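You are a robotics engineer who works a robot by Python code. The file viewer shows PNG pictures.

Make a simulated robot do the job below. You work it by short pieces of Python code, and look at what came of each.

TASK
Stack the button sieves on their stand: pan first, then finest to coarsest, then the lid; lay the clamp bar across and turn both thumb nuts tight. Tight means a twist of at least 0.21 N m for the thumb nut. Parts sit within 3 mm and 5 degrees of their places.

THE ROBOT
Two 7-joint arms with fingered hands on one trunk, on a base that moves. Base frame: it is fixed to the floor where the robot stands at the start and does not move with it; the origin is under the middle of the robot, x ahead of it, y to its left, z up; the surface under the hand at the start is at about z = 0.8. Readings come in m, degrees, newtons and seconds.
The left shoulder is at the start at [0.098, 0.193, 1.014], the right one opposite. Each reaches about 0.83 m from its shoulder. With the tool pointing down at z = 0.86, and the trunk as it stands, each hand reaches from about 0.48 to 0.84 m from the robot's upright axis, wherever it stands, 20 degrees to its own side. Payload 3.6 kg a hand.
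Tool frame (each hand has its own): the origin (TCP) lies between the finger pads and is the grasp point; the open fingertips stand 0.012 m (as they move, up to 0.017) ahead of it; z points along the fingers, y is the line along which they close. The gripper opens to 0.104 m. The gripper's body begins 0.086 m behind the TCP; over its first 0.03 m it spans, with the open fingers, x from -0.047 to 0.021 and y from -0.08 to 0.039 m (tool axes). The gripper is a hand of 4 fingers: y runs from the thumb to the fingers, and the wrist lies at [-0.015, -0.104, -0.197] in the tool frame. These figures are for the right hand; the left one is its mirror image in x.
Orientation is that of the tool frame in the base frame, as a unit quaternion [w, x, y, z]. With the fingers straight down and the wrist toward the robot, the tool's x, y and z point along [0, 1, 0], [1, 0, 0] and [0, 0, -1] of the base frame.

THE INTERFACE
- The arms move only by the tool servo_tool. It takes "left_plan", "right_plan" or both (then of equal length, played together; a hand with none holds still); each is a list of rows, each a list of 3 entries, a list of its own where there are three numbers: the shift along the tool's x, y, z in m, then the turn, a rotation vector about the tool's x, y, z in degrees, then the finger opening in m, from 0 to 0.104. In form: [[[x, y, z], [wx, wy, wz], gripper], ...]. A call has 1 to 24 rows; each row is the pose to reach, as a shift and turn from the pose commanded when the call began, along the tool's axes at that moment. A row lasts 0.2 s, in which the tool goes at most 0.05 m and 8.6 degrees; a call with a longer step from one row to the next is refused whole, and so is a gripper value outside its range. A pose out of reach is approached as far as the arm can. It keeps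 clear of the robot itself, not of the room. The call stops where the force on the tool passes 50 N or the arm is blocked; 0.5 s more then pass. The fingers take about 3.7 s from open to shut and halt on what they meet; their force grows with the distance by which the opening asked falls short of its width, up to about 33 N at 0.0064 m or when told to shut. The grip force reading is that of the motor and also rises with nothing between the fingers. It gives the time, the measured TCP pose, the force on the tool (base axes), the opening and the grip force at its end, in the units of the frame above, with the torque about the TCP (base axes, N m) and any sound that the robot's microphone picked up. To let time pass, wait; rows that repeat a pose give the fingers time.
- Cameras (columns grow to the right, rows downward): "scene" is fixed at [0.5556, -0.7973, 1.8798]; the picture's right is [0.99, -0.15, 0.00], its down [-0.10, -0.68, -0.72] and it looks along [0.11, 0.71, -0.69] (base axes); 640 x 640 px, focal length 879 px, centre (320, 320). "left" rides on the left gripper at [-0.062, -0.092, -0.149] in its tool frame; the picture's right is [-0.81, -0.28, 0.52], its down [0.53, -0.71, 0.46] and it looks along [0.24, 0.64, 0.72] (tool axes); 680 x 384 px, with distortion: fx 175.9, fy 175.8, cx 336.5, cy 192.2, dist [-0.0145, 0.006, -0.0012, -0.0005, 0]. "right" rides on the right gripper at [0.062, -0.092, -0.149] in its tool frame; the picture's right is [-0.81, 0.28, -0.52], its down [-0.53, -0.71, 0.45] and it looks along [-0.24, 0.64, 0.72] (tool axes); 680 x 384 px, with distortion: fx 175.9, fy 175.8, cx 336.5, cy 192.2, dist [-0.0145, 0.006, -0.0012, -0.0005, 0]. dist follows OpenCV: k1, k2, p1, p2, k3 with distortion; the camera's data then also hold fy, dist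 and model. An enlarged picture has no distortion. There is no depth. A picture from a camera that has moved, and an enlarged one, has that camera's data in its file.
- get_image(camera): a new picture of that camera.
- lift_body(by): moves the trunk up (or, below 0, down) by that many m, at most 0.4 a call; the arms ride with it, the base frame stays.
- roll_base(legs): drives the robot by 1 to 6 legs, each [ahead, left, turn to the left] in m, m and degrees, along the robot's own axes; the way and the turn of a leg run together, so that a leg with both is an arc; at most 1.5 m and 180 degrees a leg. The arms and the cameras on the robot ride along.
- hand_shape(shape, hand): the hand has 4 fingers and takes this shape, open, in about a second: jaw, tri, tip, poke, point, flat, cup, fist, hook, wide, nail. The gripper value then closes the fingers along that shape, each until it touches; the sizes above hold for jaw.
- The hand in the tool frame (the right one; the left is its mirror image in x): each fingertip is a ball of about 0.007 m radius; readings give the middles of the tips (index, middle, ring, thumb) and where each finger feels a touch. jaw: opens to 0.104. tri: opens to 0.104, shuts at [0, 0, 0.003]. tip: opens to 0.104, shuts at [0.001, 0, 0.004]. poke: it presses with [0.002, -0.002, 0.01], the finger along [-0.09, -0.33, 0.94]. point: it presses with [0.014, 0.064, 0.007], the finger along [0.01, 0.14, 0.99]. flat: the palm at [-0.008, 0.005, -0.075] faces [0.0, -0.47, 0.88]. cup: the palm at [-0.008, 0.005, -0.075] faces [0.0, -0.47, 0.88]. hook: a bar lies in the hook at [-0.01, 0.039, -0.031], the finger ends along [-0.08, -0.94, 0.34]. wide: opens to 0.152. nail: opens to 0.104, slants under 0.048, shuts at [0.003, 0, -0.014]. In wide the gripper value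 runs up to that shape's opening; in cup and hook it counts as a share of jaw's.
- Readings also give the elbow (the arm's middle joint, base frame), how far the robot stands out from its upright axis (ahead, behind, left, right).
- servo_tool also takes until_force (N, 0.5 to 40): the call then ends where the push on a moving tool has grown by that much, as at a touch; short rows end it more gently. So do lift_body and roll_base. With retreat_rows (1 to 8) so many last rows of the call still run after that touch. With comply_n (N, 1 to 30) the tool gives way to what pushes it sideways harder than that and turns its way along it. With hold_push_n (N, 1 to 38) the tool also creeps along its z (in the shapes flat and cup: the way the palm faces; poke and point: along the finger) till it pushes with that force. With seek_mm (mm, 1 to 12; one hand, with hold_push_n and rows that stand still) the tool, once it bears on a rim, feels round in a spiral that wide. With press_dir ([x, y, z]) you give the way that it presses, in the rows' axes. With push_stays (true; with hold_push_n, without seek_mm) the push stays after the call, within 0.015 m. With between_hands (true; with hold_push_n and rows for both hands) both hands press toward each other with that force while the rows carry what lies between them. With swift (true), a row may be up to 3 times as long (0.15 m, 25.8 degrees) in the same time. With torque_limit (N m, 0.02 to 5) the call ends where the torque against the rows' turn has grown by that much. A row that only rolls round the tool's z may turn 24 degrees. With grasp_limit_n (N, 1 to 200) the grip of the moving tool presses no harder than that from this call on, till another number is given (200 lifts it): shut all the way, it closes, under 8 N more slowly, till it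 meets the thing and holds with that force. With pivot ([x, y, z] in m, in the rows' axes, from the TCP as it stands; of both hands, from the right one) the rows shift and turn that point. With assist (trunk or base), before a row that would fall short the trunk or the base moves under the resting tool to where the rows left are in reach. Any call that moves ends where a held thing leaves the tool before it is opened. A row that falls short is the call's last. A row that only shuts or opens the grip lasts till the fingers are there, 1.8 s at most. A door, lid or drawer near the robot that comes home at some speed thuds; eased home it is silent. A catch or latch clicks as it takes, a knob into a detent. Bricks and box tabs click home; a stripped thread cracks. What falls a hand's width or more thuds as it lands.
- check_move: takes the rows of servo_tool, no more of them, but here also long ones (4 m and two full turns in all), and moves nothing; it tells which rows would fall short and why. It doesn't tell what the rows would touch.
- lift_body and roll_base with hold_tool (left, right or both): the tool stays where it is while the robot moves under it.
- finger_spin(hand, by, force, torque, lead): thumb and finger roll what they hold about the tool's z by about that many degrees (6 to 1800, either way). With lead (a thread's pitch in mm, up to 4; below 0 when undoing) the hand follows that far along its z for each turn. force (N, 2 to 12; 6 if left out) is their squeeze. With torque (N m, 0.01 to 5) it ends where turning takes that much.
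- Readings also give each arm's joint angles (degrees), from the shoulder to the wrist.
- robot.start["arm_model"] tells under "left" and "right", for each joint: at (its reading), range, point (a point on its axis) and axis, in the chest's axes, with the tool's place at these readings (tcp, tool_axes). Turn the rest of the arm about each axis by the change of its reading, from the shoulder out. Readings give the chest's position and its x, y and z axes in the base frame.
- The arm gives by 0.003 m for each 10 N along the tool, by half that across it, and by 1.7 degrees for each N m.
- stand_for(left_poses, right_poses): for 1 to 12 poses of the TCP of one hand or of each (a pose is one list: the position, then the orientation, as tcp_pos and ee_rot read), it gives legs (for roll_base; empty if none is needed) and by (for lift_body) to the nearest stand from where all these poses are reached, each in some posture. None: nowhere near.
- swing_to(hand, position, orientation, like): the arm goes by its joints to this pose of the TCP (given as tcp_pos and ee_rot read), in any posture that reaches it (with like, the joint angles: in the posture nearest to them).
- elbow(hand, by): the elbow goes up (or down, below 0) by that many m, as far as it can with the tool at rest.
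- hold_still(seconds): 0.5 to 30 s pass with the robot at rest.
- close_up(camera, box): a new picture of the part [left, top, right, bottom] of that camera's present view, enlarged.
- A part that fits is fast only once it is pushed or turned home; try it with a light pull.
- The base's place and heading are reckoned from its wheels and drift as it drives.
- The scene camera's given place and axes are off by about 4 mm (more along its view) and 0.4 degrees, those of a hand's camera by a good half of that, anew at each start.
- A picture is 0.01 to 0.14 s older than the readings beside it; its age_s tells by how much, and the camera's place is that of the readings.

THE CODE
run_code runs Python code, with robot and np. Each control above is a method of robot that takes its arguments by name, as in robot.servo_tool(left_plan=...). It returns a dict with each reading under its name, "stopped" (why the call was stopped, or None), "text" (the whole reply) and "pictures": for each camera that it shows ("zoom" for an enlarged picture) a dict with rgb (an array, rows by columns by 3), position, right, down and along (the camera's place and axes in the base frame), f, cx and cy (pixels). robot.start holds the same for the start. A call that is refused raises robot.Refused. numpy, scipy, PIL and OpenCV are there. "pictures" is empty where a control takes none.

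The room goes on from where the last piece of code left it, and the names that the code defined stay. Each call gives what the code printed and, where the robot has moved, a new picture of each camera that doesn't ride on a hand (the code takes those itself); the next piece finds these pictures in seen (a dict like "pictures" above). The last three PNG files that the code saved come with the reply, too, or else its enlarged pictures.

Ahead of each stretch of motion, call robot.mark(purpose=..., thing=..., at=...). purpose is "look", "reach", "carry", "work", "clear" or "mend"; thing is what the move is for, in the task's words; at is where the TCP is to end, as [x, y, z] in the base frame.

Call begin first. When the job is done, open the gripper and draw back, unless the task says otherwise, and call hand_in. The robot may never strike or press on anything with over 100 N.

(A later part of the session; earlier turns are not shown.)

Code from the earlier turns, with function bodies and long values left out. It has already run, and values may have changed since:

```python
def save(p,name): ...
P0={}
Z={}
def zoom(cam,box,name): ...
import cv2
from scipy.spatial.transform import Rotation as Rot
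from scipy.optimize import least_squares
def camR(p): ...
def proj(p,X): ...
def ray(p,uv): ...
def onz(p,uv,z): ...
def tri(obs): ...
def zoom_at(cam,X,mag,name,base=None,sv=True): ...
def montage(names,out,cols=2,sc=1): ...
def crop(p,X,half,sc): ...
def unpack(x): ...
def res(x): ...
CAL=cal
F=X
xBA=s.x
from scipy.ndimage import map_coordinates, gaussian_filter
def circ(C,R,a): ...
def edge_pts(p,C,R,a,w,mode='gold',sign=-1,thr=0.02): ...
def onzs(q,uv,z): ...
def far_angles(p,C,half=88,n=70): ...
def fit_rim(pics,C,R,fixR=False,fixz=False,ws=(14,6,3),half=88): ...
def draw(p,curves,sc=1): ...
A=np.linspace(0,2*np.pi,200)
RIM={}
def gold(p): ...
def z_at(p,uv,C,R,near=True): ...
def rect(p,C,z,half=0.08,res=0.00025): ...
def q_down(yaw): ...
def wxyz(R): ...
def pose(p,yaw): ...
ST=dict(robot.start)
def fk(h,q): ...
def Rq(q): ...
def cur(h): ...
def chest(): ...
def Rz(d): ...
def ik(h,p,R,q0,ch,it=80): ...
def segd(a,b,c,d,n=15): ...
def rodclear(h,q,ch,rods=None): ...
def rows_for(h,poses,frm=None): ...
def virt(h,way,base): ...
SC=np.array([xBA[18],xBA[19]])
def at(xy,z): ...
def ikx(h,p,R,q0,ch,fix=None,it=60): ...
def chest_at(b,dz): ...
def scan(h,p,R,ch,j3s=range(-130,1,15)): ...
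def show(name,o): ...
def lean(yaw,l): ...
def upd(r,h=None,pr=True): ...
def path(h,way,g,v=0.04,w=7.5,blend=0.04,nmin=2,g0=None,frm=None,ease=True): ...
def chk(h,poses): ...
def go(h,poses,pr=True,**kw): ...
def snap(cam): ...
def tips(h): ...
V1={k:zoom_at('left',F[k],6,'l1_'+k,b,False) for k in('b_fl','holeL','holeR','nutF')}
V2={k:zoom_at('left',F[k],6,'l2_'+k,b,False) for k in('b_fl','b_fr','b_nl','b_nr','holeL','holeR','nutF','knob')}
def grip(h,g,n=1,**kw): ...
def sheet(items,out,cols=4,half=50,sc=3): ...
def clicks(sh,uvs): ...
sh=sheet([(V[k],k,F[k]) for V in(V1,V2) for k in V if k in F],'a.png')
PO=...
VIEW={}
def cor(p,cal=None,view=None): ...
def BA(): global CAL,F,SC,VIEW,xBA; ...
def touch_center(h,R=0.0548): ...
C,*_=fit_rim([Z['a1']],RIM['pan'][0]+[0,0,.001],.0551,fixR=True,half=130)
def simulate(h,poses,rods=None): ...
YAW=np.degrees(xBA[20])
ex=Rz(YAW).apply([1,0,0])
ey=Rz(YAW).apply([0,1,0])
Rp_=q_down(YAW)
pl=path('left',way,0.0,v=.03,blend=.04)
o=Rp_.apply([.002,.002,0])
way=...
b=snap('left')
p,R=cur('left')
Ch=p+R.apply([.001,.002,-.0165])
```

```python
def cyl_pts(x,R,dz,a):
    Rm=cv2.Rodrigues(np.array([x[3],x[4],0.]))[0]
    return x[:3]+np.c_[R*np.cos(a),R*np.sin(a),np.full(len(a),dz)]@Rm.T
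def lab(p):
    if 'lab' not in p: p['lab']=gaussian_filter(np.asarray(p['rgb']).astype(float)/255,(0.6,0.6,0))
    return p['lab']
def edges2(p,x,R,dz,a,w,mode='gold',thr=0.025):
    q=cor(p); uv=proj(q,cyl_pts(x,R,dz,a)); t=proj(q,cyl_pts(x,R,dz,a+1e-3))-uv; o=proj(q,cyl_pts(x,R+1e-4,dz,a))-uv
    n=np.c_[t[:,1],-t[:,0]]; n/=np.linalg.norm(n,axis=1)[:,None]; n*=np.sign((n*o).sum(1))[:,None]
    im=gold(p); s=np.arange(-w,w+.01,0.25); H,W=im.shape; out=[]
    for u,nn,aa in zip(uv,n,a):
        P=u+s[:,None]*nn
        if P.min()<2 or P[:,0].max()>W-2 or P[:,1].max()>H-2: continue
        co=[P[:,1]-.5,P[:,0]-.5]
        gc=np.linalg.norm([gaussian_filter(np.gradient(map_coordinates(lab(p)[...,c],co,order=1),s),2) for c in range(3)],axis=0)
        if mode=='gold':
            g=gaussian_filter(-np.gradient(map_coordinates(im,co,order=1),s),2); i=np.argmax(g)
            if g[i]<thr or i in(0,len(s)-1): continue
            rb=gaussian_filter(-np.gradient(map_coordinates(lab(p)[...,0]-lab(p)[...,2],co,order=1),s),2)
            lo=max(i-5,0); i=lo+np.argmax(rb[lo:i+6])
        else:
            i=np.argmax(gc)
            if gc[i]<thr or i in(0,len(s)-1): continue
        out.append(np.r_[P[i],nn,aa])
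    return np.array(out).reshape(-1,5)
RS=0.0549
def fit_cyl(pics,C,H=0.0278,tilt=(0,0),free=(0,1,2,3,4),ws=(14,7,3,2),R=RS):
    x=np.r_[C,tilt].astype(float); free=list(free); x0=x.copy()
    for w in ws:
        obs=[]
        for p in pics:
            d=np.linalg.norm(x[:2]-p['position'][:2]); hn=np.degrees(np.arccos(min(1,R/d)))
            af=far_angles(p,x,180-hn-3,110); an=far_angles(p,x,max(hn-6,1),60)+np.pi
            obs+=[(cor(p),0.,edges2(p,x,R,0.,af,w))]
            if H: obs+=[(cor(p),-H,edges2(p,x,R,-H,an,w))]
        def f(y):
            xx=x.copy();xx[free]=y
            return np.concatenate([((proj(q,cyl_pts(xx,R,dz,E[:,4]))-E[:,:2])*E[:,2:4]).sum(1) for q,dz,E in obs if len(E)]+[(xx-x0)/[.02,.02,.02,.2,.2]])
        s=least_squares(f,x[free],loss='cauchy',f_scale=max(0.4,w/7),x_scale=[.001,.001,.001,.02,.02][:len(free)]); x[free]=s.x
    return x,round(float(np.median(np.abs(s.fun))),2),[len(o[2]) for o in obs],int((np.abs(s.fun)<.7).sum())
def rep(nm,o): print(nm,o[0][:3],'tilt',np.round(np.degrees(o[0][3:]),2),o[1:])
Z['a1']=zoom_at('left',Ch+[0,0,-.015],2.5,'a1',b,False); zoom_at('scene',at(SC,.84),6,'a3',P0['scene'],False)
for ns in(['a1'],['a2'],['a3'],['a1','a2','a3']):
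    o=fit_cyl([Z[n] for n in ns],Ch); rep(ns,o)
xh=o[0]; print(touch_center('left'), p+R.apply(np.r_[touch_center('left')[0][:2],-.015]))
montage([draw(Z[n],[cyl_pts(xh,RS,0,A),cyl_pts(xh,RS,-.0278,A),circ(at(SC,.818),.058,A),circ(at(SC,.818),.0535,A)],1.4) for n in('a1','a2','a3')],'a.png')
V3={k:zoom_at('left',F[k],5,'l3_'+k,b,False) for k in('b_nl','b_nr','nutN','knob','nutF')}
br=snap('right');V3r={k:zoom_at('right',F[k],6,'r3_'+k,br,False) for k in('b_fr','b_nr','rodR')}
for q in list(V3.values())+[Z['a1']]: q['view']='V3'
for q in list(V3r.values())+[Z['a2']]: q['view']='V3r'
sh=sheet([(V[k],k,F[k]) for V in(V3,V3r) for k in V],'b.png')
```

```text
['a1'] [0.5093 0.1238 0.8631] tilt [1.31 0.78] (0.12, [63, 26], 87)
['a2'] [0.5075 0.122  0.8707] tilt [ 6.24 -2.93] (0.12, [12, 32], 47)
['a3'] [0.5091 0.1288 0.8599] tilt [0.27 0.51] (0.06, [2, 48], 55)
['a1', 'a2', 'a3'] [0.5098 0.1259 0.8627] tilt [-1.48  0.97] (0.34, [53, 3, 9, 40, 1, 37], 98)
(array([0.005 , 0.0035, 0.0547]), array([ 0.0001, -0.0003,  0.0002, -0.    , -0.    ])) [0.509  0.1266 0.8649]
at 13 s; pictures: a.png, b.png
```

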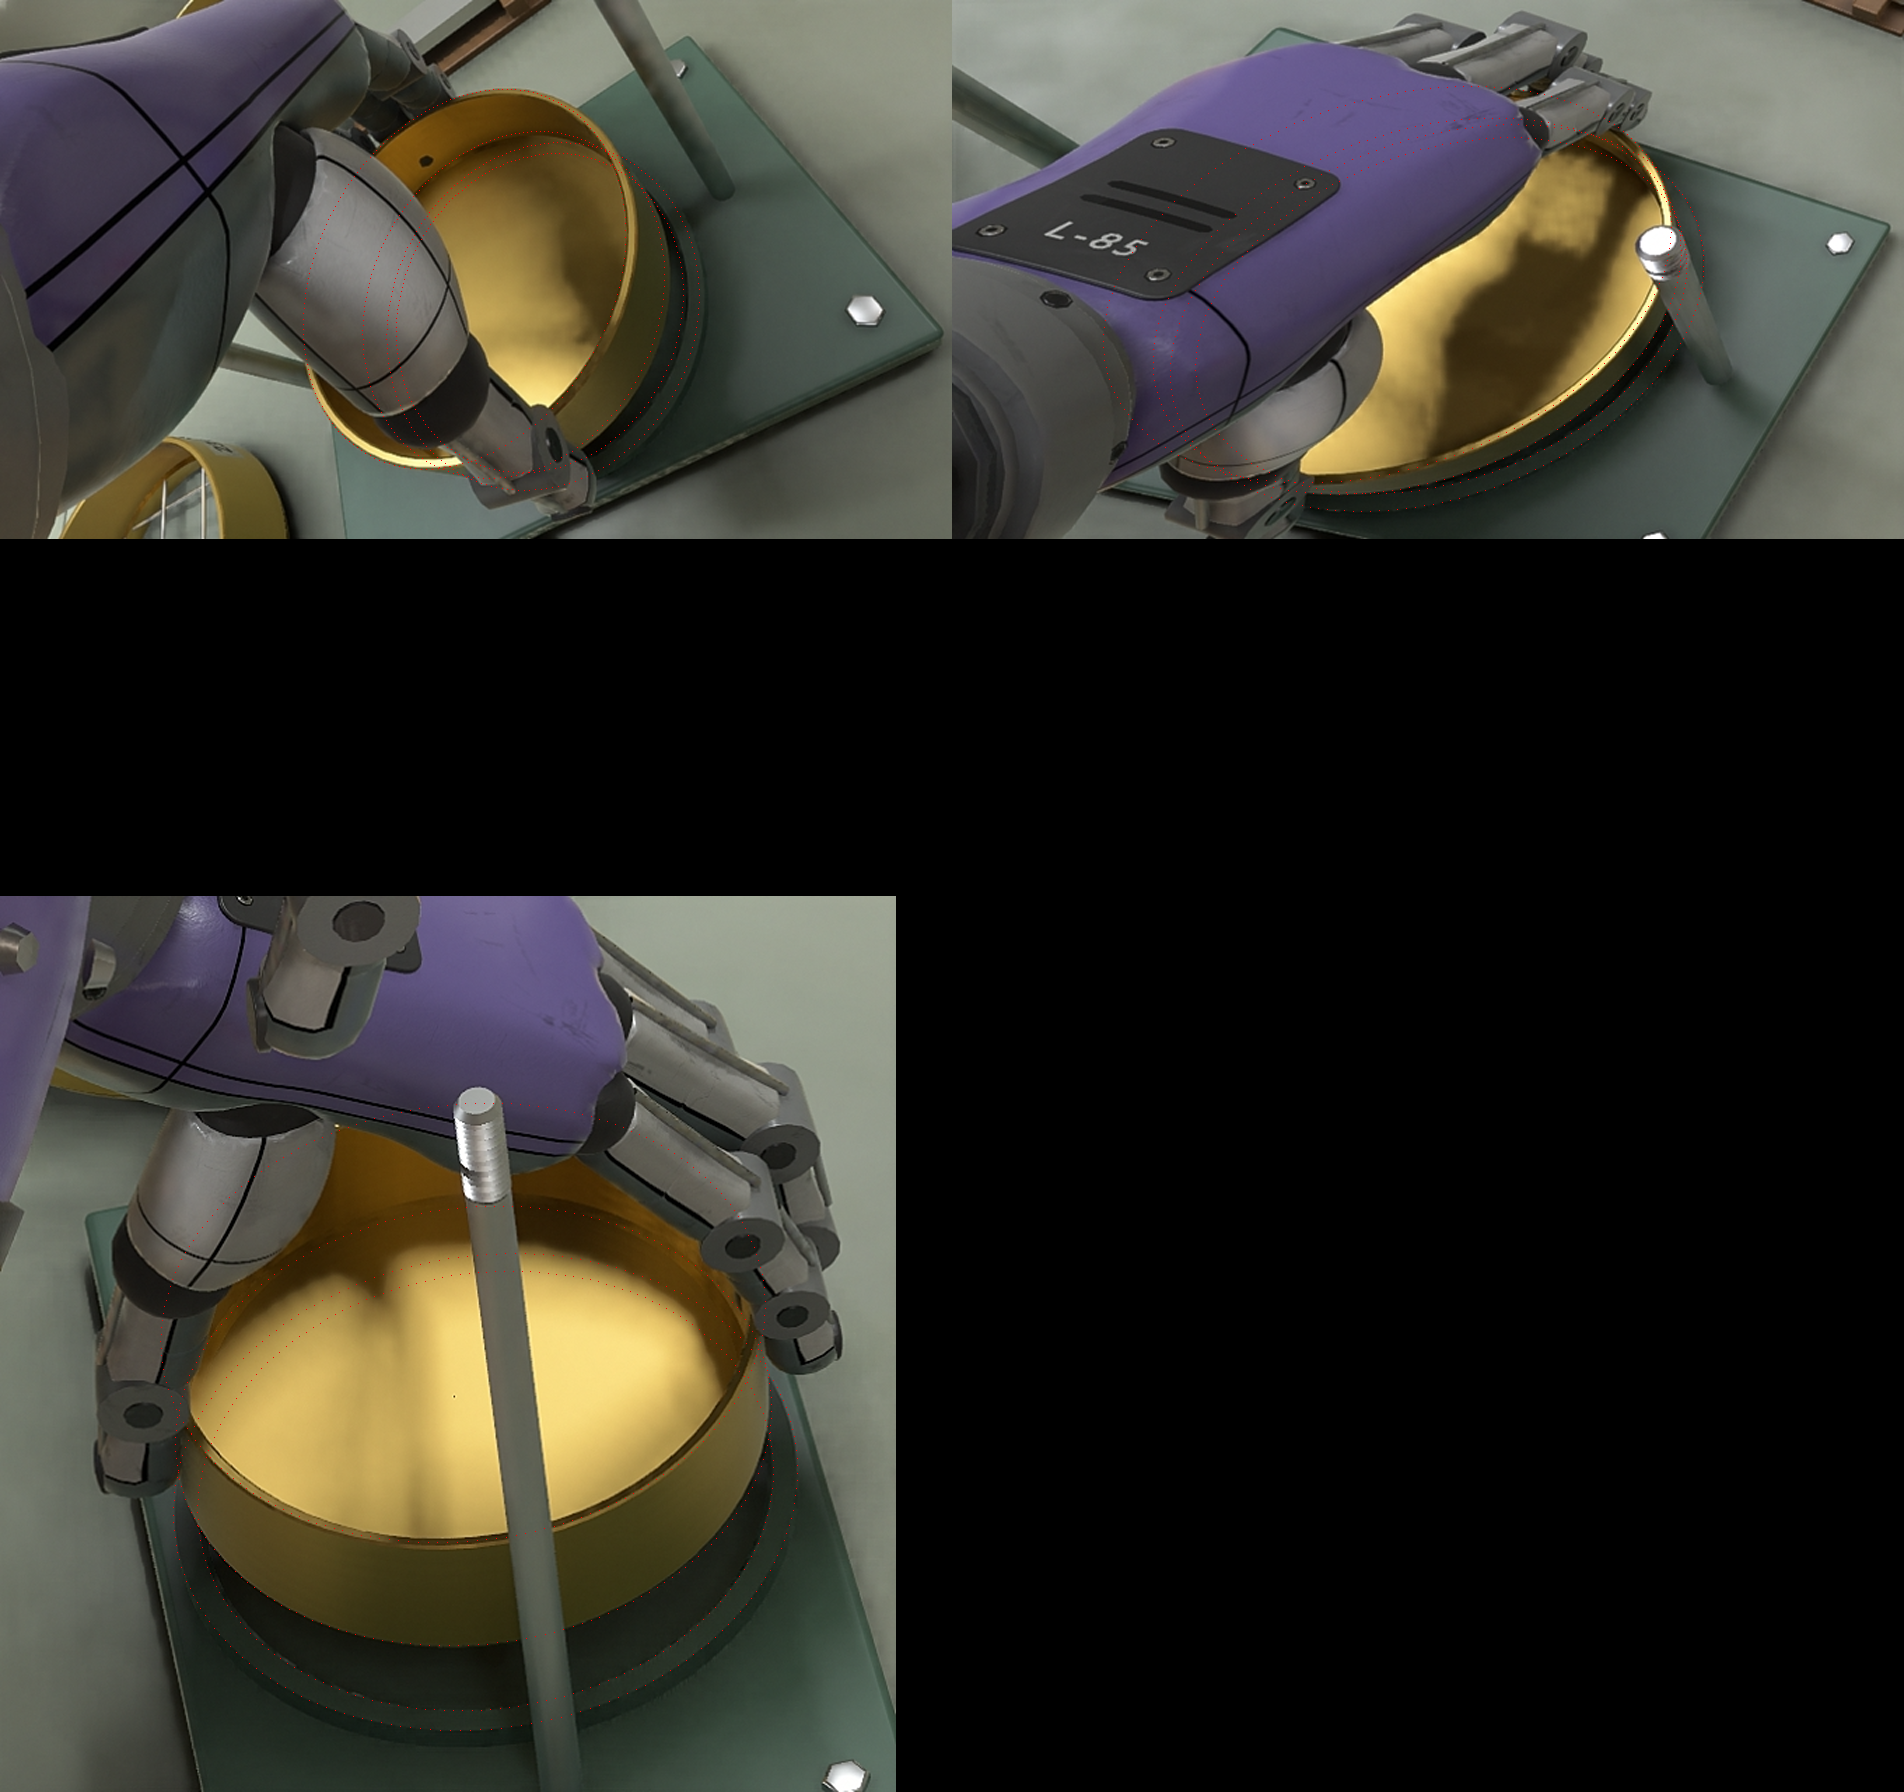

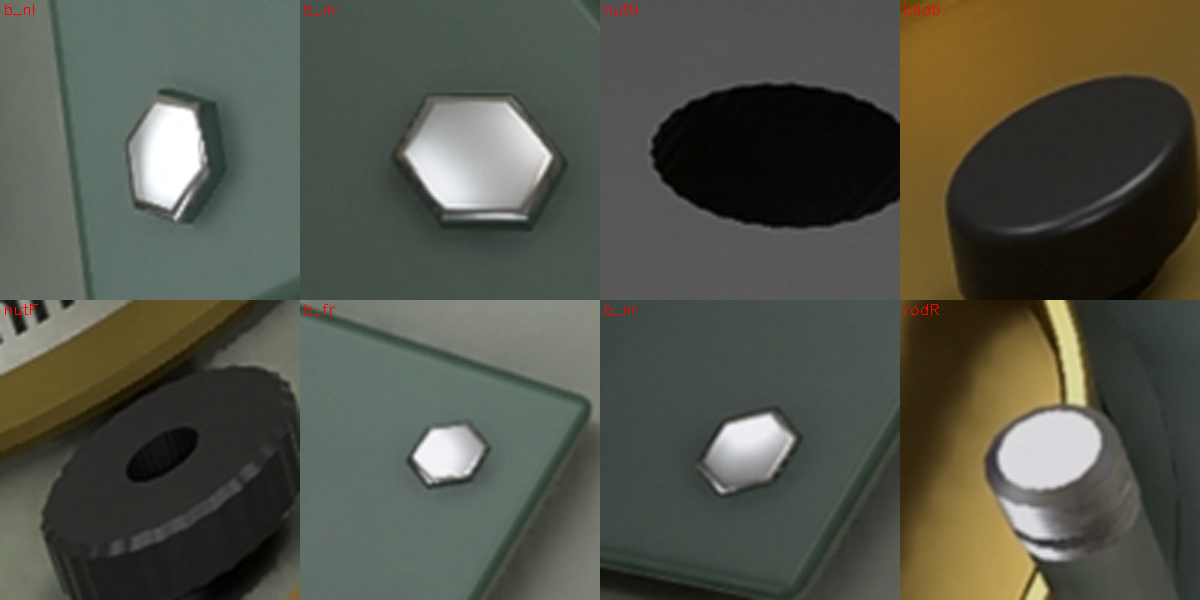

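```python
PO+=clicks(sh,[(166.5,156),(478,157),(787,155.5),(1067,154),(162,454),(449,453.5),(748,449),(1049,448.5)])
BA()
for ns in(['a1'],['a1','a3'],['a1','a2','a3']):
    o=fit_cyl([Z[n] for n in ns],[.5095,.125,.863],ws=(6,3,2)); rep(ns,o)
def fit_ring(pics,C,R,free=(0,1,2,3),ws=(5,3,2),arange=None,thr=.01):
    x=np.r_[C,R].astype(float);free=list(free)
    for w in ws:
        obs=[(cor(p),edges2(p,np.r_[x[:3],0,0],x[3],0.,A[:-1] if arange is None else arange(p),w,'any',thr)) for p in pics]
        def f(y):
            xx=x.copy();xx[free]=y
            return np.concatenate([((proj(q,circ(xx[:3],xx[3],E[:,4]))-E[:,:2])*E[:,2:4]).sum(1) for q,E in obs if len(E)])
        s=least_squares(f,x[free],loss='cauchy',f_scale=max(.4,w/7),x_scale=.001);x[free]=s.x
    return x,round(float(np.median(np.abs(s.fun))),2),[len(o[1]) for o in obs]
for n in Z:
    if n.startswith('l_'): Z[n]['view']='left0'
    if n.startswith('r_'): Z[n]['view']='right0'
for R_,z in((.058,.818),(.0535,.818),(.0527,.8165)): print(fit_ring([Z[n] for n in('l_ring','r_ring','s_ring')],at(SC,z),R_,ws=(3,2)))
```

```text
[-0.4  0.2  0.3  0.6  0.7 -0.5 -0.3 -0.   0.4  0.8 -0.6 -0.5 -0.4  0.6 -0.   0.2 -0.   0.   0.1 -0.5  0.9 -0.7 -0.7  0.8  0.2  0.1 -0.9  0.2  0.  -0.  -0.1
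 -0.3  0.  -0.2  0.3 -0.6  0.3  0.3 -0.2  0.1 -1.6 -0.3 -0.5  1.1  0.1 -0.2 -0.2  0.4  1.1  0.5  0.6  0.2 -0.2 -0.4 -0.6  0.2  0.9  0.1  0.1  0.2  0.4 -0.8
 -0.8 -0.7  0.   0.4  0.7  0.2  0.1  1.2 -1.2 -0.1  0.3  0.6 -0.8 -0.1 -0.1  0.1 -0.2  0.2  0.1 -0.1  1.  -0.4 -1.3  0.1  1.7 -0.4  0.  -0.1  0.1 -0.1  0.1
  0.1]
scene [-6.4244 -1.3509 -3.6001] [ 0.4232  0.053  -0.099 ]
left [-0.5198  0.9238  3.163 ] [0.1369 0.1575 0.0541]
right [-0.4741 -0.7772 -1.7752] [0.0549 0.2158 0.0227]
[0.51   0.1232 0.132  0.0499 0.083  0.8138 0.0719 0.9955 0.6634 0.1435 0.1324 0.823 ] [7.5619 7.5849]
{'b_fl': array([0.5485, 0.212 , 0.8138]), 'b_nl': array([0.4496, 0.1988, 0.8138]), 'b_nr': array([0.4714, 0.0343, 0.8138]), 'b_fr': array([0.5704, 0.0475, 0.8138]), 'rodR': array([0.5194, 0.0519, 0.9955]), 'rodL': array([0.5005, 0.1944, 0.9955]), 'holeR': array([0.6729, 0.0723, 0.823 ]), 'holeL': array([0.6539, 0.2148, 0.823 ]), 'knob': array([ 0.6557, -0.0477,  0.8206]), 'nutF': array([ 0.7565, -0.0228,  0.8131]), 'nutN': array([ 0.4859, -0.0609,  0.8131])}
[0.4633 0.4698 1.4129 0.0688 0.1038 1.743  0.0896 1.7051 0.4389 0.4451 1.6074 1.7382 0.5477 0.5295 1.7484 0.541  0.5385 0.5561 0.5594 1.7442]
['a1'] [0.5098 0.1243 0.8632] tilt [1.25 0.79] (0.11, [63, 26], 86)
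['a1', 'a3'] [0.5094 0.1246 0.8636] tilt [0.34 0.66] (0.18, [64, 30, 2, 48], 124)
['a1', 'a2', 'a3'] [0.5094 0.1246 0.8636] tilt [0.42 0.69] (0.21, [64, 30, 10, 35, 2, 49], 164)
(array([0.5099, 0.1231, 0.817 , 0.0579]), 0.2, [181, 190, 179])
(array([0.5099, 0.1231, 0.8169, 0.0534]), 0.11, [174, 181, 183])
(array([0.5099, 0.1231, 0.8169, 0.0534]), 0.12, [171, 182, 182])
at 13 s; pictures: none, as the robot has not moved
```

```python
CT={}
for h in('left','right'):
    p0=np.array(robot.start[h+'_tcp_pos']);R0=Rq(robot.start[h+'_ee_rot']);CT[h]=(R0.inv().apply(P0[h]['position']-p0),R0.inv()*Rot.from_matrix(camR(P0[h]).T))
print(CT)
def refresh(h):
    r=robot.get_image(camera=h); b=r['pictures'][h]; b['cam']=h
    if h+'_tcp_pos' in r: upd(r,pr=False)
    else:
        R=Rot.from_matrix(camR(b).T)*CT[h][1].inv(); ST[h+'_tcp_pos']=list(b['position']-R.apply(CT[h][0])); ST[h+'_ee_rot']=wxyz(R)
    return b
print(robot.get_image(camera='left').keys())
refresh('left');print(cur('left')[0],wxyz(cur('left')[1]))
def seat_plan(h,x,Ctop,g=0.0,over=0.004,above=0.009):
    """x: measured top centre+tilt; Ctop: where the top centre is to end (same frame as readings)"""
    p,R=cur(h); dR=Rot.from_rotvec([x[3],x[4],0]).inv(); pe=np.array(Ctop)+dR.apply(p-x[:3]); Re=dR*R
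    pa=pe+[0,0,above]; pl=path(h,[(pa,Re)],g,v=.005,w=1,ease=False)
    for z in np.arange(above-.003,-over-1e-6,-.002): pl.append((pe+[0,0,z],Re,g))
    return pl,pe
SC=np.array([.5099,.1231])
pl,pe=seat_plan('left',np.r_[.5095,.1245,.8636,np.radians([.7,.7])],at(SC,.8448));print(pe,len(pl))
robot.mark(purpose='carry',thing='pan',at=pe.tolist())
r=go('left',pl,until_force=4)
b=refresh('left');Ch=at(SC,.845)
zoom_at('left',Ch+[0,0,-.015],2.5,'a1',b,False);zoom_at('right',Ch,4.5,'a2',None,False);zoom_at('scene',at(SC,.835),6,'a3',P0['scene'],False)
for ns in(['a1'],['a1','a2','a3']):
    o=fit_cyl([Z[n] for n in ns],Ch,ws=(8,4,2)); rep(ns,o)
montage([draw(Z[n],[circ(Ch,RS,A),circ(at(SC,.817),.058,A)]) for n in('a1','a2','a3')],'a.png')
```

```text
{'left': (array([-0.0613, -0.093 , -0.1483]), Rotation.from_matrix(array([[-0.8096,  0.5347,  0.2423],
                            [-0.2771, -0.712 ,  0.6452],
                            [ 0.5175,  0.4552,  0.7246]]))), 'right': (array([ 0.061 , -0.0917, -0.1484]), Rotation.from_matrix(array([[-0.8108, -0.5321, -0.2439],
                            [ 0.2743, -0.7135,  0.6448],
                            [-0.5171,  0.4559,  0.7244]])))}
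dict_keys(['stopped', 'text', 'taken', 'pictures'])
[0.5064 0.12   0.8497] [-0.0051451140506312484, 0.6593168915093407, 0.7518470328369796, 0.0008964296381648307]
[0.507  0.1184 0.831 ] 8
t: 15.1
left_tcp_pos: [0.506, 0.1193, 0.8304]
left_ee_rot: [0.005, 0.66, 0.751, 0.002]
left_contact_force: [0.3, 0.2, 0.1]
left_torque: [-0.04, 0.04, 0.05]
left_finger_gap: 0.1
left_grip_force: 11.4
left_shape: wide
left_fingertips: [[-0.0067, 0.0645, -0.0007], [0.0108, 0.0617, 0.0038], [0.0267, 0.0593, 0.001], [-0.0003, -0.0569, 0.0018]]
left_touch: [[-0.0063, 0.0564, -0.0151], [0.01, 0.0579, 0.0046], [0.0247, 0.0538, -0.0002], [-0.0003, -0.0508, -0.0148]]
left_joint angles: [129.7, 47.3, -90.1, 129.4, 55.1, -89.6, 89.6]
left_elbow: [0.3303, 0.4021, 1.0237]
left joints allow a turn about the tool's z of: [240.0, -90.0]
robot x, y, heading: [0.0013, 0.0001, 0.1]
chest position: [0.0811, 0.0011, 1.0261]
stopped in row 8 (left hand): the force on the tool changed by as much as was asked; the commanded pose now lies on the row's line, as far along as the tool got
['a1'] [0.5094 0.1233 0.8458] tilt [0.02 0.24] (0.12, [67, 40], 102)
['a1', 'a2', 'a3'] [0.5089 0.1225 0.8459] tilt [0.22 0.43] (0.29, [62, 17, 15, 31, 1, 50], 140)
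at 15 s; pictures: scene, a.png
```

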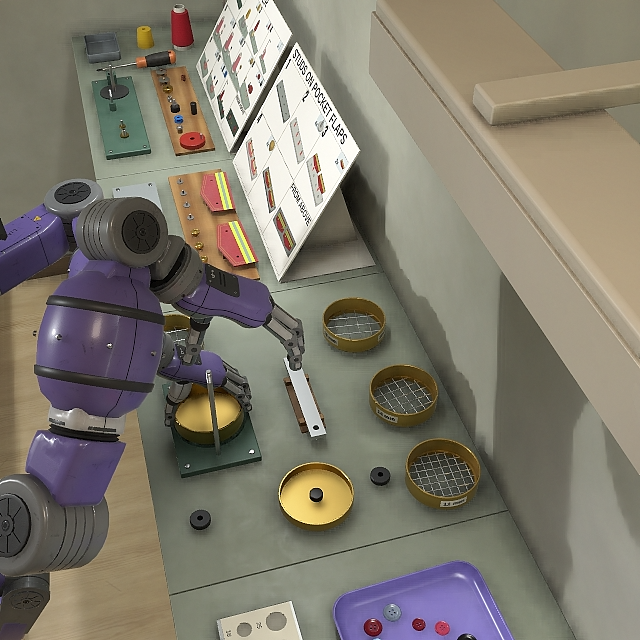

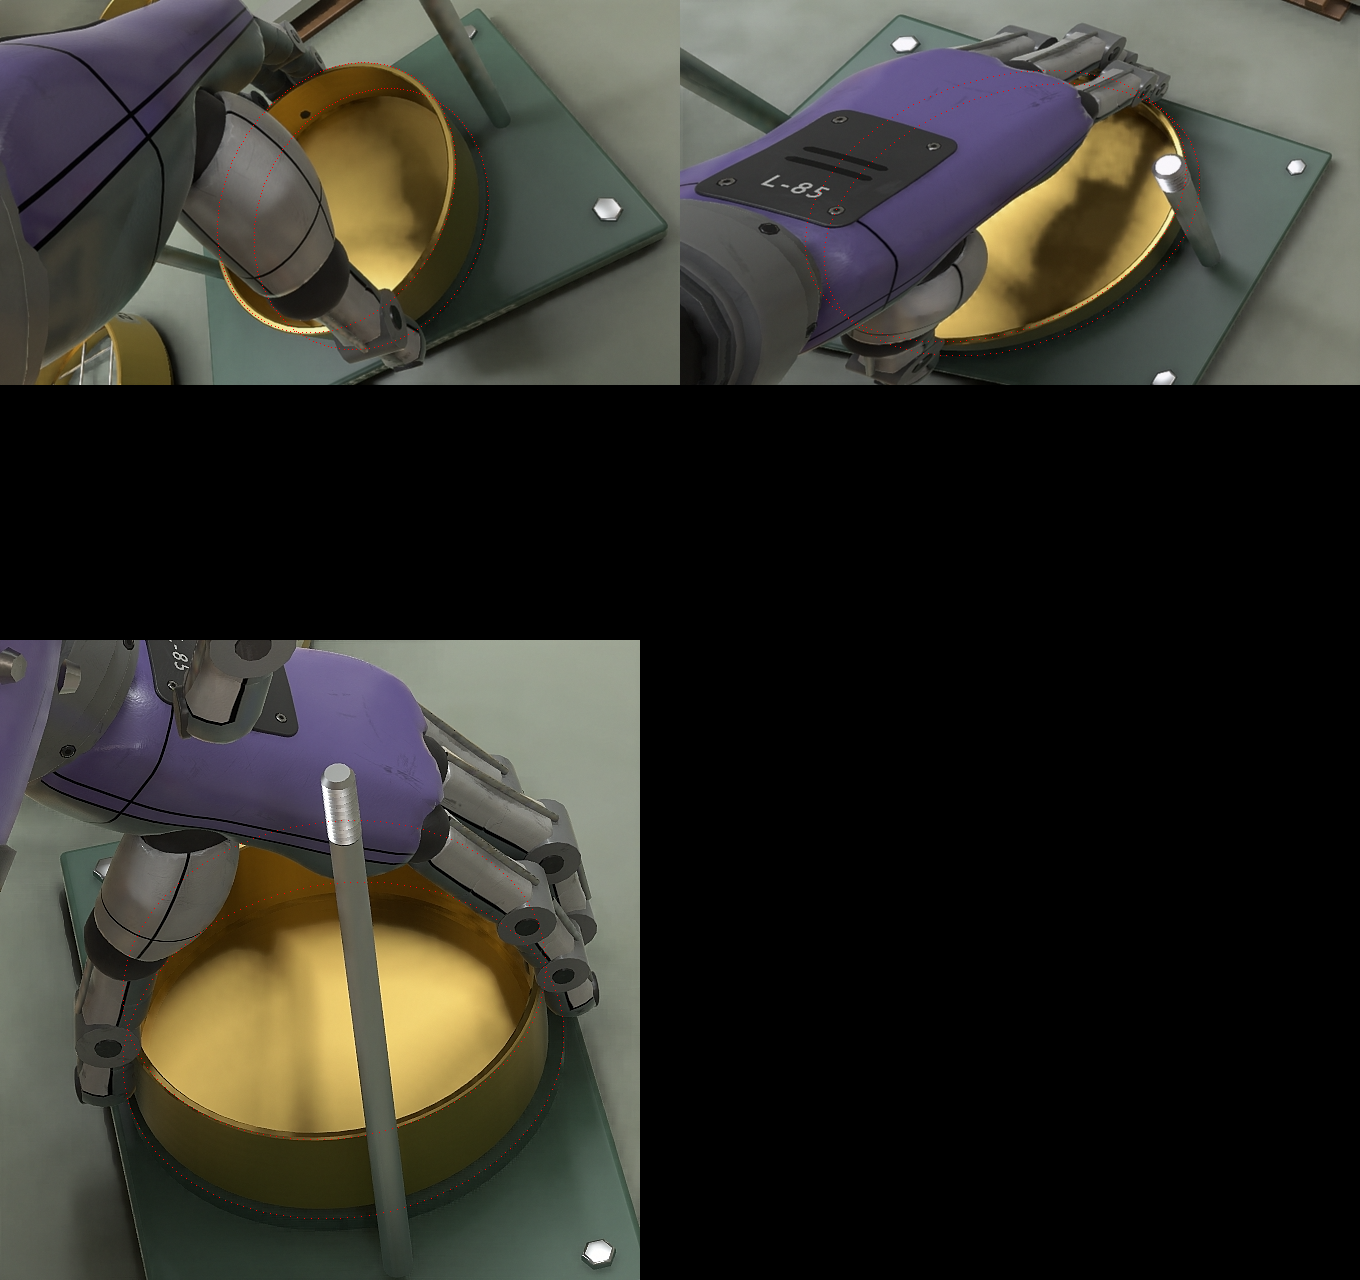

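```python
CT['left']=(np.array([-.0616,-.0922,-.1487]),CT['left'][1]);CT['right']=(np.array([.0616,-.0922,-.1487]),CT['right'][1])
refresh('left');p,R=cur('left'); wl=np.array([.59,.27,1.04])
pl=path('left',[(at(p,.90),R),(at(p+.03*ex,1.045),R),(wl,q_down(-25))],0.134,v=.04,blend=.04)
if chk('left',pl):
    robot.mark(purpose='clear',thing='pan',at=wl.tolist())
    grip('left',0.134)
    r=go('left',pl)
B2=(.09,-.035,22);ch=chest_at(B2,0)
for nm,p_,R_ in[('s11',at(RIM['s11'][0],.819),lean(74,6)),('s14',at(RIM['s14'][0],.819),lean(72,6)),('lo',at(SC,.858),lean(8,6)),('hi',at(SC,.97),lean(8,6)),('lid',at(SC,1.0),lean(8,0)),('nutN90',at(F['nutN'],.81),lean(90,0)),('nutN110',at(F['nutN'],.81),lean(110,0)),('rodR',at(F['rodR'],1.0),lean(8,0)),('rodR',at(F['rodR'],1.0),lean(60,0)),('rodL',at(F['rodL'],1.0),lean(40,0))]: show(nm,scan('right',p_,R_,ch))
for nm,p_,R_ in[('lo',at(SC,.915),lean(8,0)),('hi',at(SC,1.03),lean(8,0)),('s18',at(RIM['s18'][0],.819),lean(-15,0)),('s23',at(RIM['s22'][0],.819),lean(-15,0)),('bar',[.663,.143,.82],lean(8,0))]: show(nm,scan('left',p_,R_,ch))
tw=Rz(-22).apply(np.array([.75,-.08,1.0])-[.09,-.035,0]);Rw=lean(62-22,3);print(tw)
qe,e=ikx('right',tw,Rw,[130,40,-85,60,90,-70,-30],chest(),-85);print(qe,e)
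q0=np.array(ST['right_joint angles']);cp,cR=chest()
for s in np.linspace(0,1,11):
    t,Rr,P,_=fk('right',q0+(qe-q0)*s);X=cp+cR@t;print(np.round(X,3),np.round(cp+cR@P[5],3),round(segd(X,X,cur('right')[0],tw),3))
```

```text
12 rows: every row is in reach
left fingertips at the last pose, as now bent (base frame): [[0.646, 0.238, 1.04], [0.651, 0.254, 1.035], [0.655, 0.27, 1.038], [0.539, 0.294, 1.036]]
t: 16.9
left_tcp_pos: [0.5061, 0.1193, 0.8303]
left_ee_rot: [0.004, 0.66, 0.751, 0.001]
left_contact_force: [0.0, 1.3, 0.3]
left_mean force: [0.02, 0.06, 0.2]
left_torque: [-0.01, -0.01, -0.03]
left_finger_gap: 0.1346
left_grip_force: 0.1
left_shape: wide
left_fingertips: [[-0.0058, 0.0739, -0.0072], [0.0112, 0.0736, -0.0058], [0.0276, 0.0741, -0.0094], [0.0009, -0.0737, -0.0073]]
left_joint angles: [129.7, 47.3, -90.2, 129.4, 55.0, -89.6, 89.6]
left_elbow: [0.3303, 0.4021, 1.0237]
left joints allow a turn about the tool's z of: [240.0, -90.0]
robot x, y, heading: [0.0013, 0.0001, 0.1]
chest position: [0.0812, 0.0011, 1.0261]
t: 19.8
left_tcp_pos: [0.5873, 0.2707, 1.0407]
left_ee_rot: [0.002, 0.842, 0.539, 0.0]
left_contact_force: [-0.7, 0.4, 0.3]
left_torque: [0.04, 0.0, 0.02]
left_finger_gap: 0.1346
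left_grip_force: 0.0
left_shape: wide
left_fingertips: [[-0.006, 0.0734, -0.0069], [0.0112, 0.0736, -0.0058], [0.0276, 0.0741, -0.0094], [-0.0001, -0.0743, -0.0068]]
left_joint angles: [142.7, 56.2, -70.3, 86.0, 92.3, -86.1, 7.5]
left_elbow: [0.28, 0.4376, 1.0791]
left joints allow a turn about the tool's z of: [70.0, -130.0]
robot x, y, heading: [0.0013, 0.0001, 0.1]
chest position: [0.0818, -0.0003, 1.0285]
   s11 -130:z1.07/c225/j6 -49| -115:z1.05/c229/j6 -52| -100:z1.03/c230/j6 -56| -85:z1.01/c230/j6 -61| -70:z0.99/c227/j6 -66| -55:z0.97/c222/j6 -72| -40:z0.95/c213/j6 -78| -25:z0.93/c198/j6 -84| -10:z0.91/c178/j6 -90| [119.  42. -70.  53.  99. -67. -48.]
   s14 -130:z1.07/c142/j6 -41| -115:z1.05/c144/j6 -45| -100:z1.03/c145/j6 -51| -85:z1.01/c144/j6 -56| -70:z0.98/c141/j6 -62| -55:z0.96/c137/j6 -68| -40:z0.94/c123/j6 -74| -25:z0.93/c103/j6 -80| -10:z0.92/c78/j6 -84| [120.  24. -70.  49.  86. -63. -31.]
   lo -115:z1.19/c28/j6 -80| -100:z1.12/c28/j6 -98| -85:z1.04/c2/j6 -114| [ 148.   18. -100.  125.   74.  -99.  117.]
   hi -100:z1.21/c47/j6 -93| -85:z1.15/c47/j6 -108| [ 154.   19.  -85.  117.   85. -109.  105.]
   lid -85:z1.17/c62/j6 -103| [ 159.   23.  -85.  117.   89. -103.  105.]
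   nutN90 -130:z1.03/c56/j6 -48| -115:z1.02/c56/j6 -50| -100:z1.02/c56/j6 -51| -85:z1.01/c56/j6 -53| -70:z1.00/c56/j6 -54| -55:z1.00/c56/j6 -56| -40:z0.99/c56/j6 -58| -25:z0.97/c56/j6 -62| -10:z0.92/c56/j6 -72| [106.  85. -70. 143.  96. -55. -13.]
   nutN110 -130:z1.05/c55/j6 -51| -115:z1.03/c55/j6 -54| -100:z1.02/c55/j6 -57| -85:z1.01/c55/j6 -59| -70:z1.00/c55/j6 -62| -55:z0.98/c55/j6 -65| -40:z0.96/c55/j6 -69| -25:z0.93/c55/j6 -76| -10:z0.86/c55/j6 -90| [107.  80. -70. 135. 110. -62. -38.]
   rodR -85:z1.17/c43/j6 -102| -70:z1.12/c43/j6 -114| [ 147.   34.  -70.  128.   86. -115.  102.]
   rodR -85:z1.12/c43/j6 -73| -70:z1.09/c43/j6 -81| -55:z1.05/c43/j6 -91| -40:z1.01/c43/j6 -104| [132.  47. -55. 127.  91. -92.  43.]
   rodL -85:z1.16/c43/j6 -83| -70:z1.10/c43/j6 -98| -55:z1.04/c43/j6 -113| [142.  18. -70. 111.  76. -98.  73.]
   lo -100:z1.16/c20/j6 -74| -85:z1.10/c20/j6 -88| -70:z1.03/c20/j6 -102| [143.  29. -85. 128.  72. -89.  86.]
   hi -85:z1.18/c87/j6 -86| -70:z1.13/c87/j6 -99| -55:z1.08/c87/j6 -114| [149.  26. -70. 116.  84. -99.  76.]
   s18 -130:z1.06/c87/j6 -43| -115:z1.04/c89/j6 -46| -100:z1.03/c90/j6 -50| -85:z1.01/c89/j6 -55| -70:z0.99/c86/j6 -60| -55:z0.98/c82/j6 -65| -40:z0.97/c73/j6 -69| -25:z0.96/c58/j6 -72| -10:z0.95/c42/j6 -75| [121.  10. -70.  36.  80. -60. -15.]
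   s23 -130:z1.08/c72/j6 -43| -115:z1.05/c72/j6 -49| -100:z1.03/c72/j6 -53| -85:z1.01/c72/j6 -57| -70:z0.99/c72/j6 -62| -55:z0.96/c72/j6 -67| -40:z0.93/c72/j6 -73| -25:z0.88/c72/j6 -83| -10:z0.81/c72/j6 -100| [110.  72. -70. 133.  73. -62.  26.]
   bar -130:z1.16/c-3/j6 -41| -115:z1.11/c-18/j6 -55| -100:z1.05/c-32/j6 -66| -85:z1.00/c-46/j6 -77| -70:z0.94/c-55/j6 -86| -55:z0.89/c-63/j6 -94| -40:z0.84/c-63/j6 -101| -25:z0.82/c-36/j6 -103| [112.  16. -70.  95.  44. -86.  57.]
[ 0.5951 -0.289   1.    ]
[147.0504  59.7365 -85.      83.3723 104.3276 -76.5186 -14.725 ] 3.1723941083725942e-06
[ 0.564 -0.085  1.164] [ 0.459 -0.1    1.361] 0.001
[ 0.548 -0.013  1.171] [ 0.472 -0.124  1.35 ] 0.074
[0.518 0.039 1.219] [ 0.484 -0.148  1.337] 0.142
[0.505 0.049 1.3  ] [ 0.495 -0.174  1.323] 0.199
[0.53  0.01  1.383] [ 0.504 -0.199  1.308] 0.241
[ 0.594 -0.069  1.428] [ 0.511 -0.226  1.292] 0.267
[ 0.672 -0.163  1.409] [ 0.517 -0.252  1.275] 0.28
[ 0.731 -0.246  1.322] [ 0.52  -0.279  1.257] 0.278
[ 0.741 -0.294  1.197] [ 0.522 -0.306  1.238] 0.224
[ 0.691 -0.304  1.076] [ 0.521 -0.333  1.218] 0.121
[ 0.595 -0.289  1.   ] [ 0.518 -0.36   1.198] 0.0
at 20 s; pictures: scene
```

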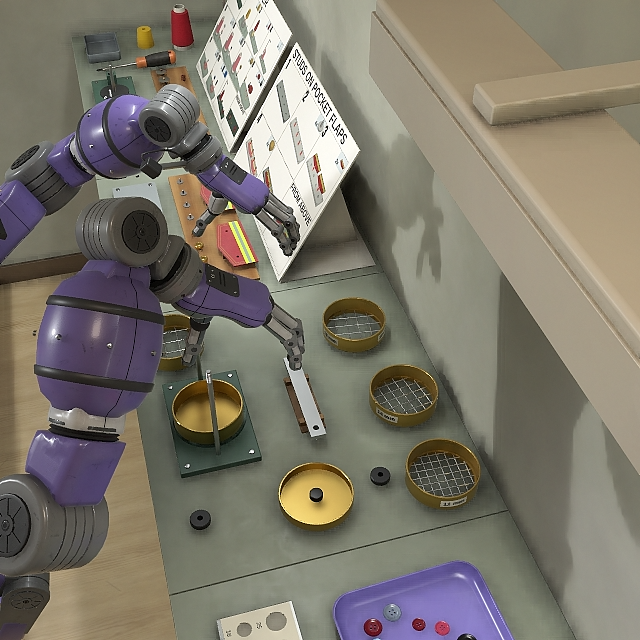

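```python
s=zoom_at('scene',at(SC,.84),6,'s_pan_in',P0['scene'],False);rep('pan',fit_cyl([s],at(SC,.8458),free=(0,1),ws=(6,3,2)))
pL,RL=cur('left');zoom_at('scene',pL+RL.apply([0,-.07,-.13]),3,'handL',P0['scene'],False);HL=(pL,RL,np.array(ST['left_joint angles']),chest())
br=snap('right');Z['handLr']=br
robot.mark(purpose='reach',thing='11 mm sieve',at=[0.848,-0.042,0.819])
try:
    upd(robot.swing_to(hand='right',position=tw.tolist(),orientation=wxyz(Rw),like=[150,58,-92,83,104,-74,-12]),'right')
except robot.Refused as e: print('refused',e)
montage(['handL','handLr'],'a.png')
```

```text
pan [0.5091 0.1224 0.8458] tilt [0. 0.] (0.46, [105, 57], 138)
t: 24.8
right_tcp_pos: [0.5943, -0.2887, 0.9999]
right_ee_rot: [0.023, 0.422, 0.906, -0.012]
right_contact_force: [0.0, 0.0, -0.6]
right_torque: [0.02, 0.0, -0.01]
right_finger_gap: 0.1038
right_grip_force: 0.1
right_shape: jaw
right_fingertips: [[0.0056, 0.0578, 0.0035], [-0.0112, 0.0585, 0.0039], [-0.0281, 0.0601, -0.0003], [-0.0003, -0.0592, 0.0022]]
right_joint angles: [147.0, 59.6, -84.4, 83.0, 104.2, -77.2, -14.8]
right_elbow: [0.2675, -0.4472, 1.0786]
robot x, y, heading: [0.0013, 0.0001, 0.1]
chest position: [0.0822, -0.0, 1.0276]
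at 25 s; pictures: scene, a.png
```

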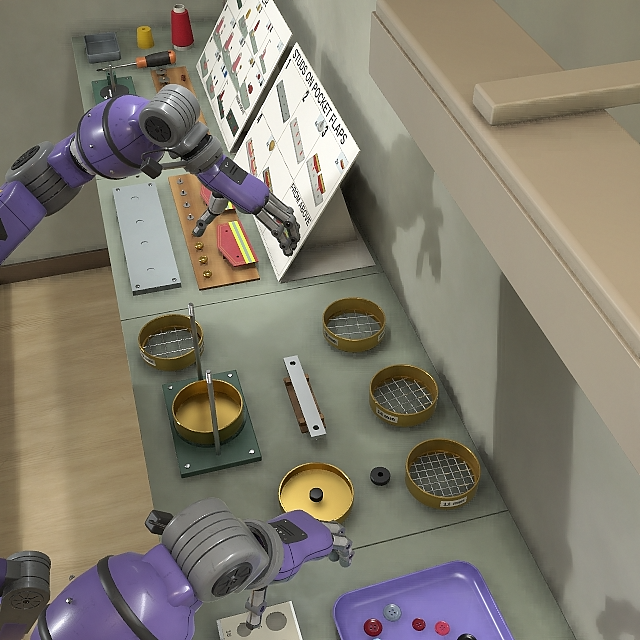

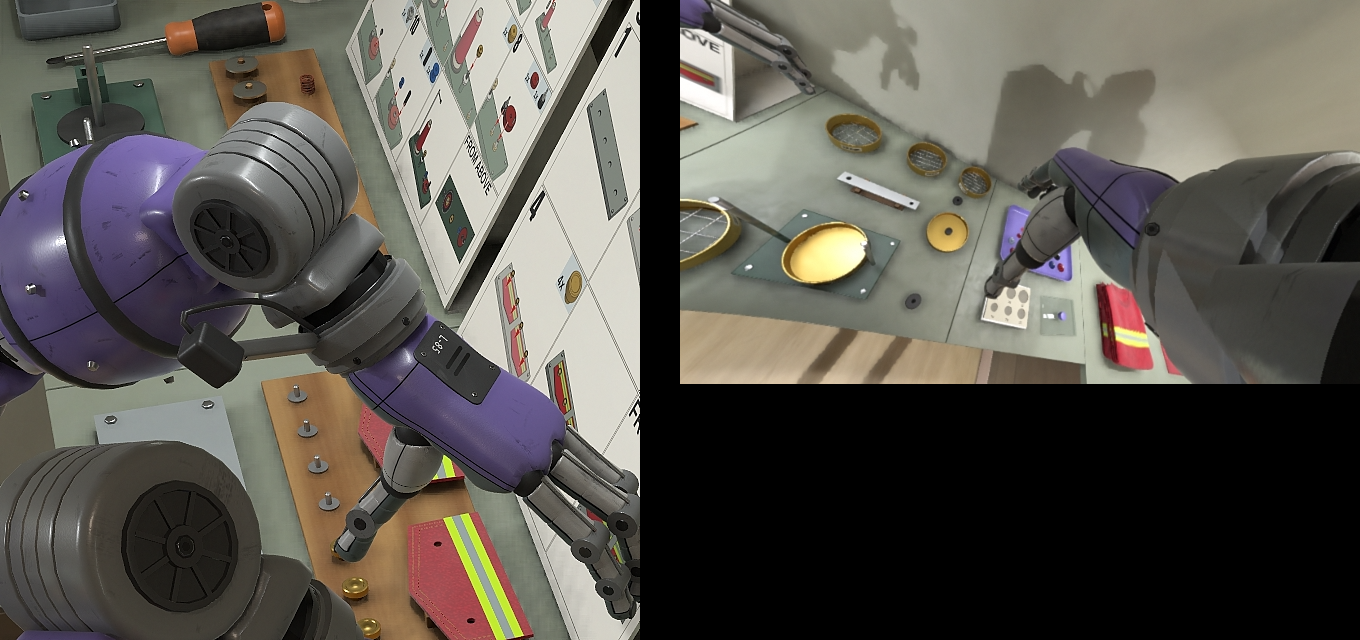

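```python
for k in('s11','s14','s18','s22','lid'):
    s=zoom_at('scene',RIM[k][0],6,'s2_'+k,P0['scene'],False); H=.0278 if k!='lid' else .0155
    o=fit_cyl([s,Z['l_'+k],Z['r_'+k]],RIM[k][0]+[-.001,0,.001],H=H,free=(0,1,2),ws=(8,4,2));rep(k,o);RIM[k]=(o[0][:3],RS)
s=zoom_at('scene',at(SC,.84),6,'s_pan_in',P0['scene'],False);bl=snap('left');l=zoom_at('left',at(SC,.84),3,'l_pan_in',bl,False)
rep('pan',fit_cyl([s,l],at(SC,.8458),ws=(6,3,2)))
sh=sheet([(zoom_at('scene',F[k],6,'s2_'+k,P0['scene'],False),k,F[k]) for k in('rodL','holeL','rodR','holeR')],'b.png')
def virt(h,way,base):
    bx,by,bh=base; o=[(Rz(-bh).apply(np.array(p)-[bx,by,0]),Rz(-bh)*R,0.1) for p,R in way]
    return robot.check_move(**{h+'_plan':rows_for(h,o)})['text']
wayR=[(at(RIM['s11'][0],.87),lean(74,6)),(at(RIM['s11'][0],.818),lean(74,6)),([.82,-.03,.90],lean(70,6)),([.635,.14,.96],lean(20,6)),(at(SC,.95),lean(8,6)),(at(SC,.857),lean(8,6)),(at(SC,1.0),lean(8,6)),([.7,.12,1.0],lean(40,6)),(at(RIM['s14'][0],.87),lean(72,6)),(at(RIM['s14'][0],.818),lean(72,6)),([.7,.1,.97],lean(40,6)),(at(SC,1.0),lean(8,0)),(at(F['rodR'],1.02),lean(30,0)),(at(F['rodL'],1.02),lean(30,0))]
for b in[(.09,-.035,22),(.09,-.05,22),(.10,-.05,20)]: print(b,virt('right',wayR,b).split('\n')[0])
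montage(['s_pan_in','s2_s22'],'a.png')
```

```text
s11 [ 0.8468 -0.0385  0.8333] tilt [0. 0.] (0.22, [110, 59, 105, 43, 105, 60], 447)
s14 [0.8226 0.1224 0.8333] tilt [0. 0.] (0.22, [110, 56, 108, 41, 100, 59], 468)
s18 [0.772  0.2969 0.8334] tilt [0. 0.] (0.24, [110, 39, 110, 42, 110, 56], 468)
s22 [0.4548 0.2984 0.8335] tilt [0. 0.] (0.26, [103, 36, 76, 60, 19, 26], 256)
lid [ 0.6558 -0.0476  0.8213] tilt [0. 0.] (0.22, [104, 23, 110, 44, 110, 57], 423)
pan [0.5092 0.1226 0.8458] tilt [-0.24  0.04] (0.24, [103, 55, 104, 49], 252)
(0.09, -0.035, 22) every row is in reach
(0.09, -0.05, 22) every row is in reach
(0.1, -0.05, 20) every row is in reach
at 25 s; pictures: scene, b.png, a.png
```

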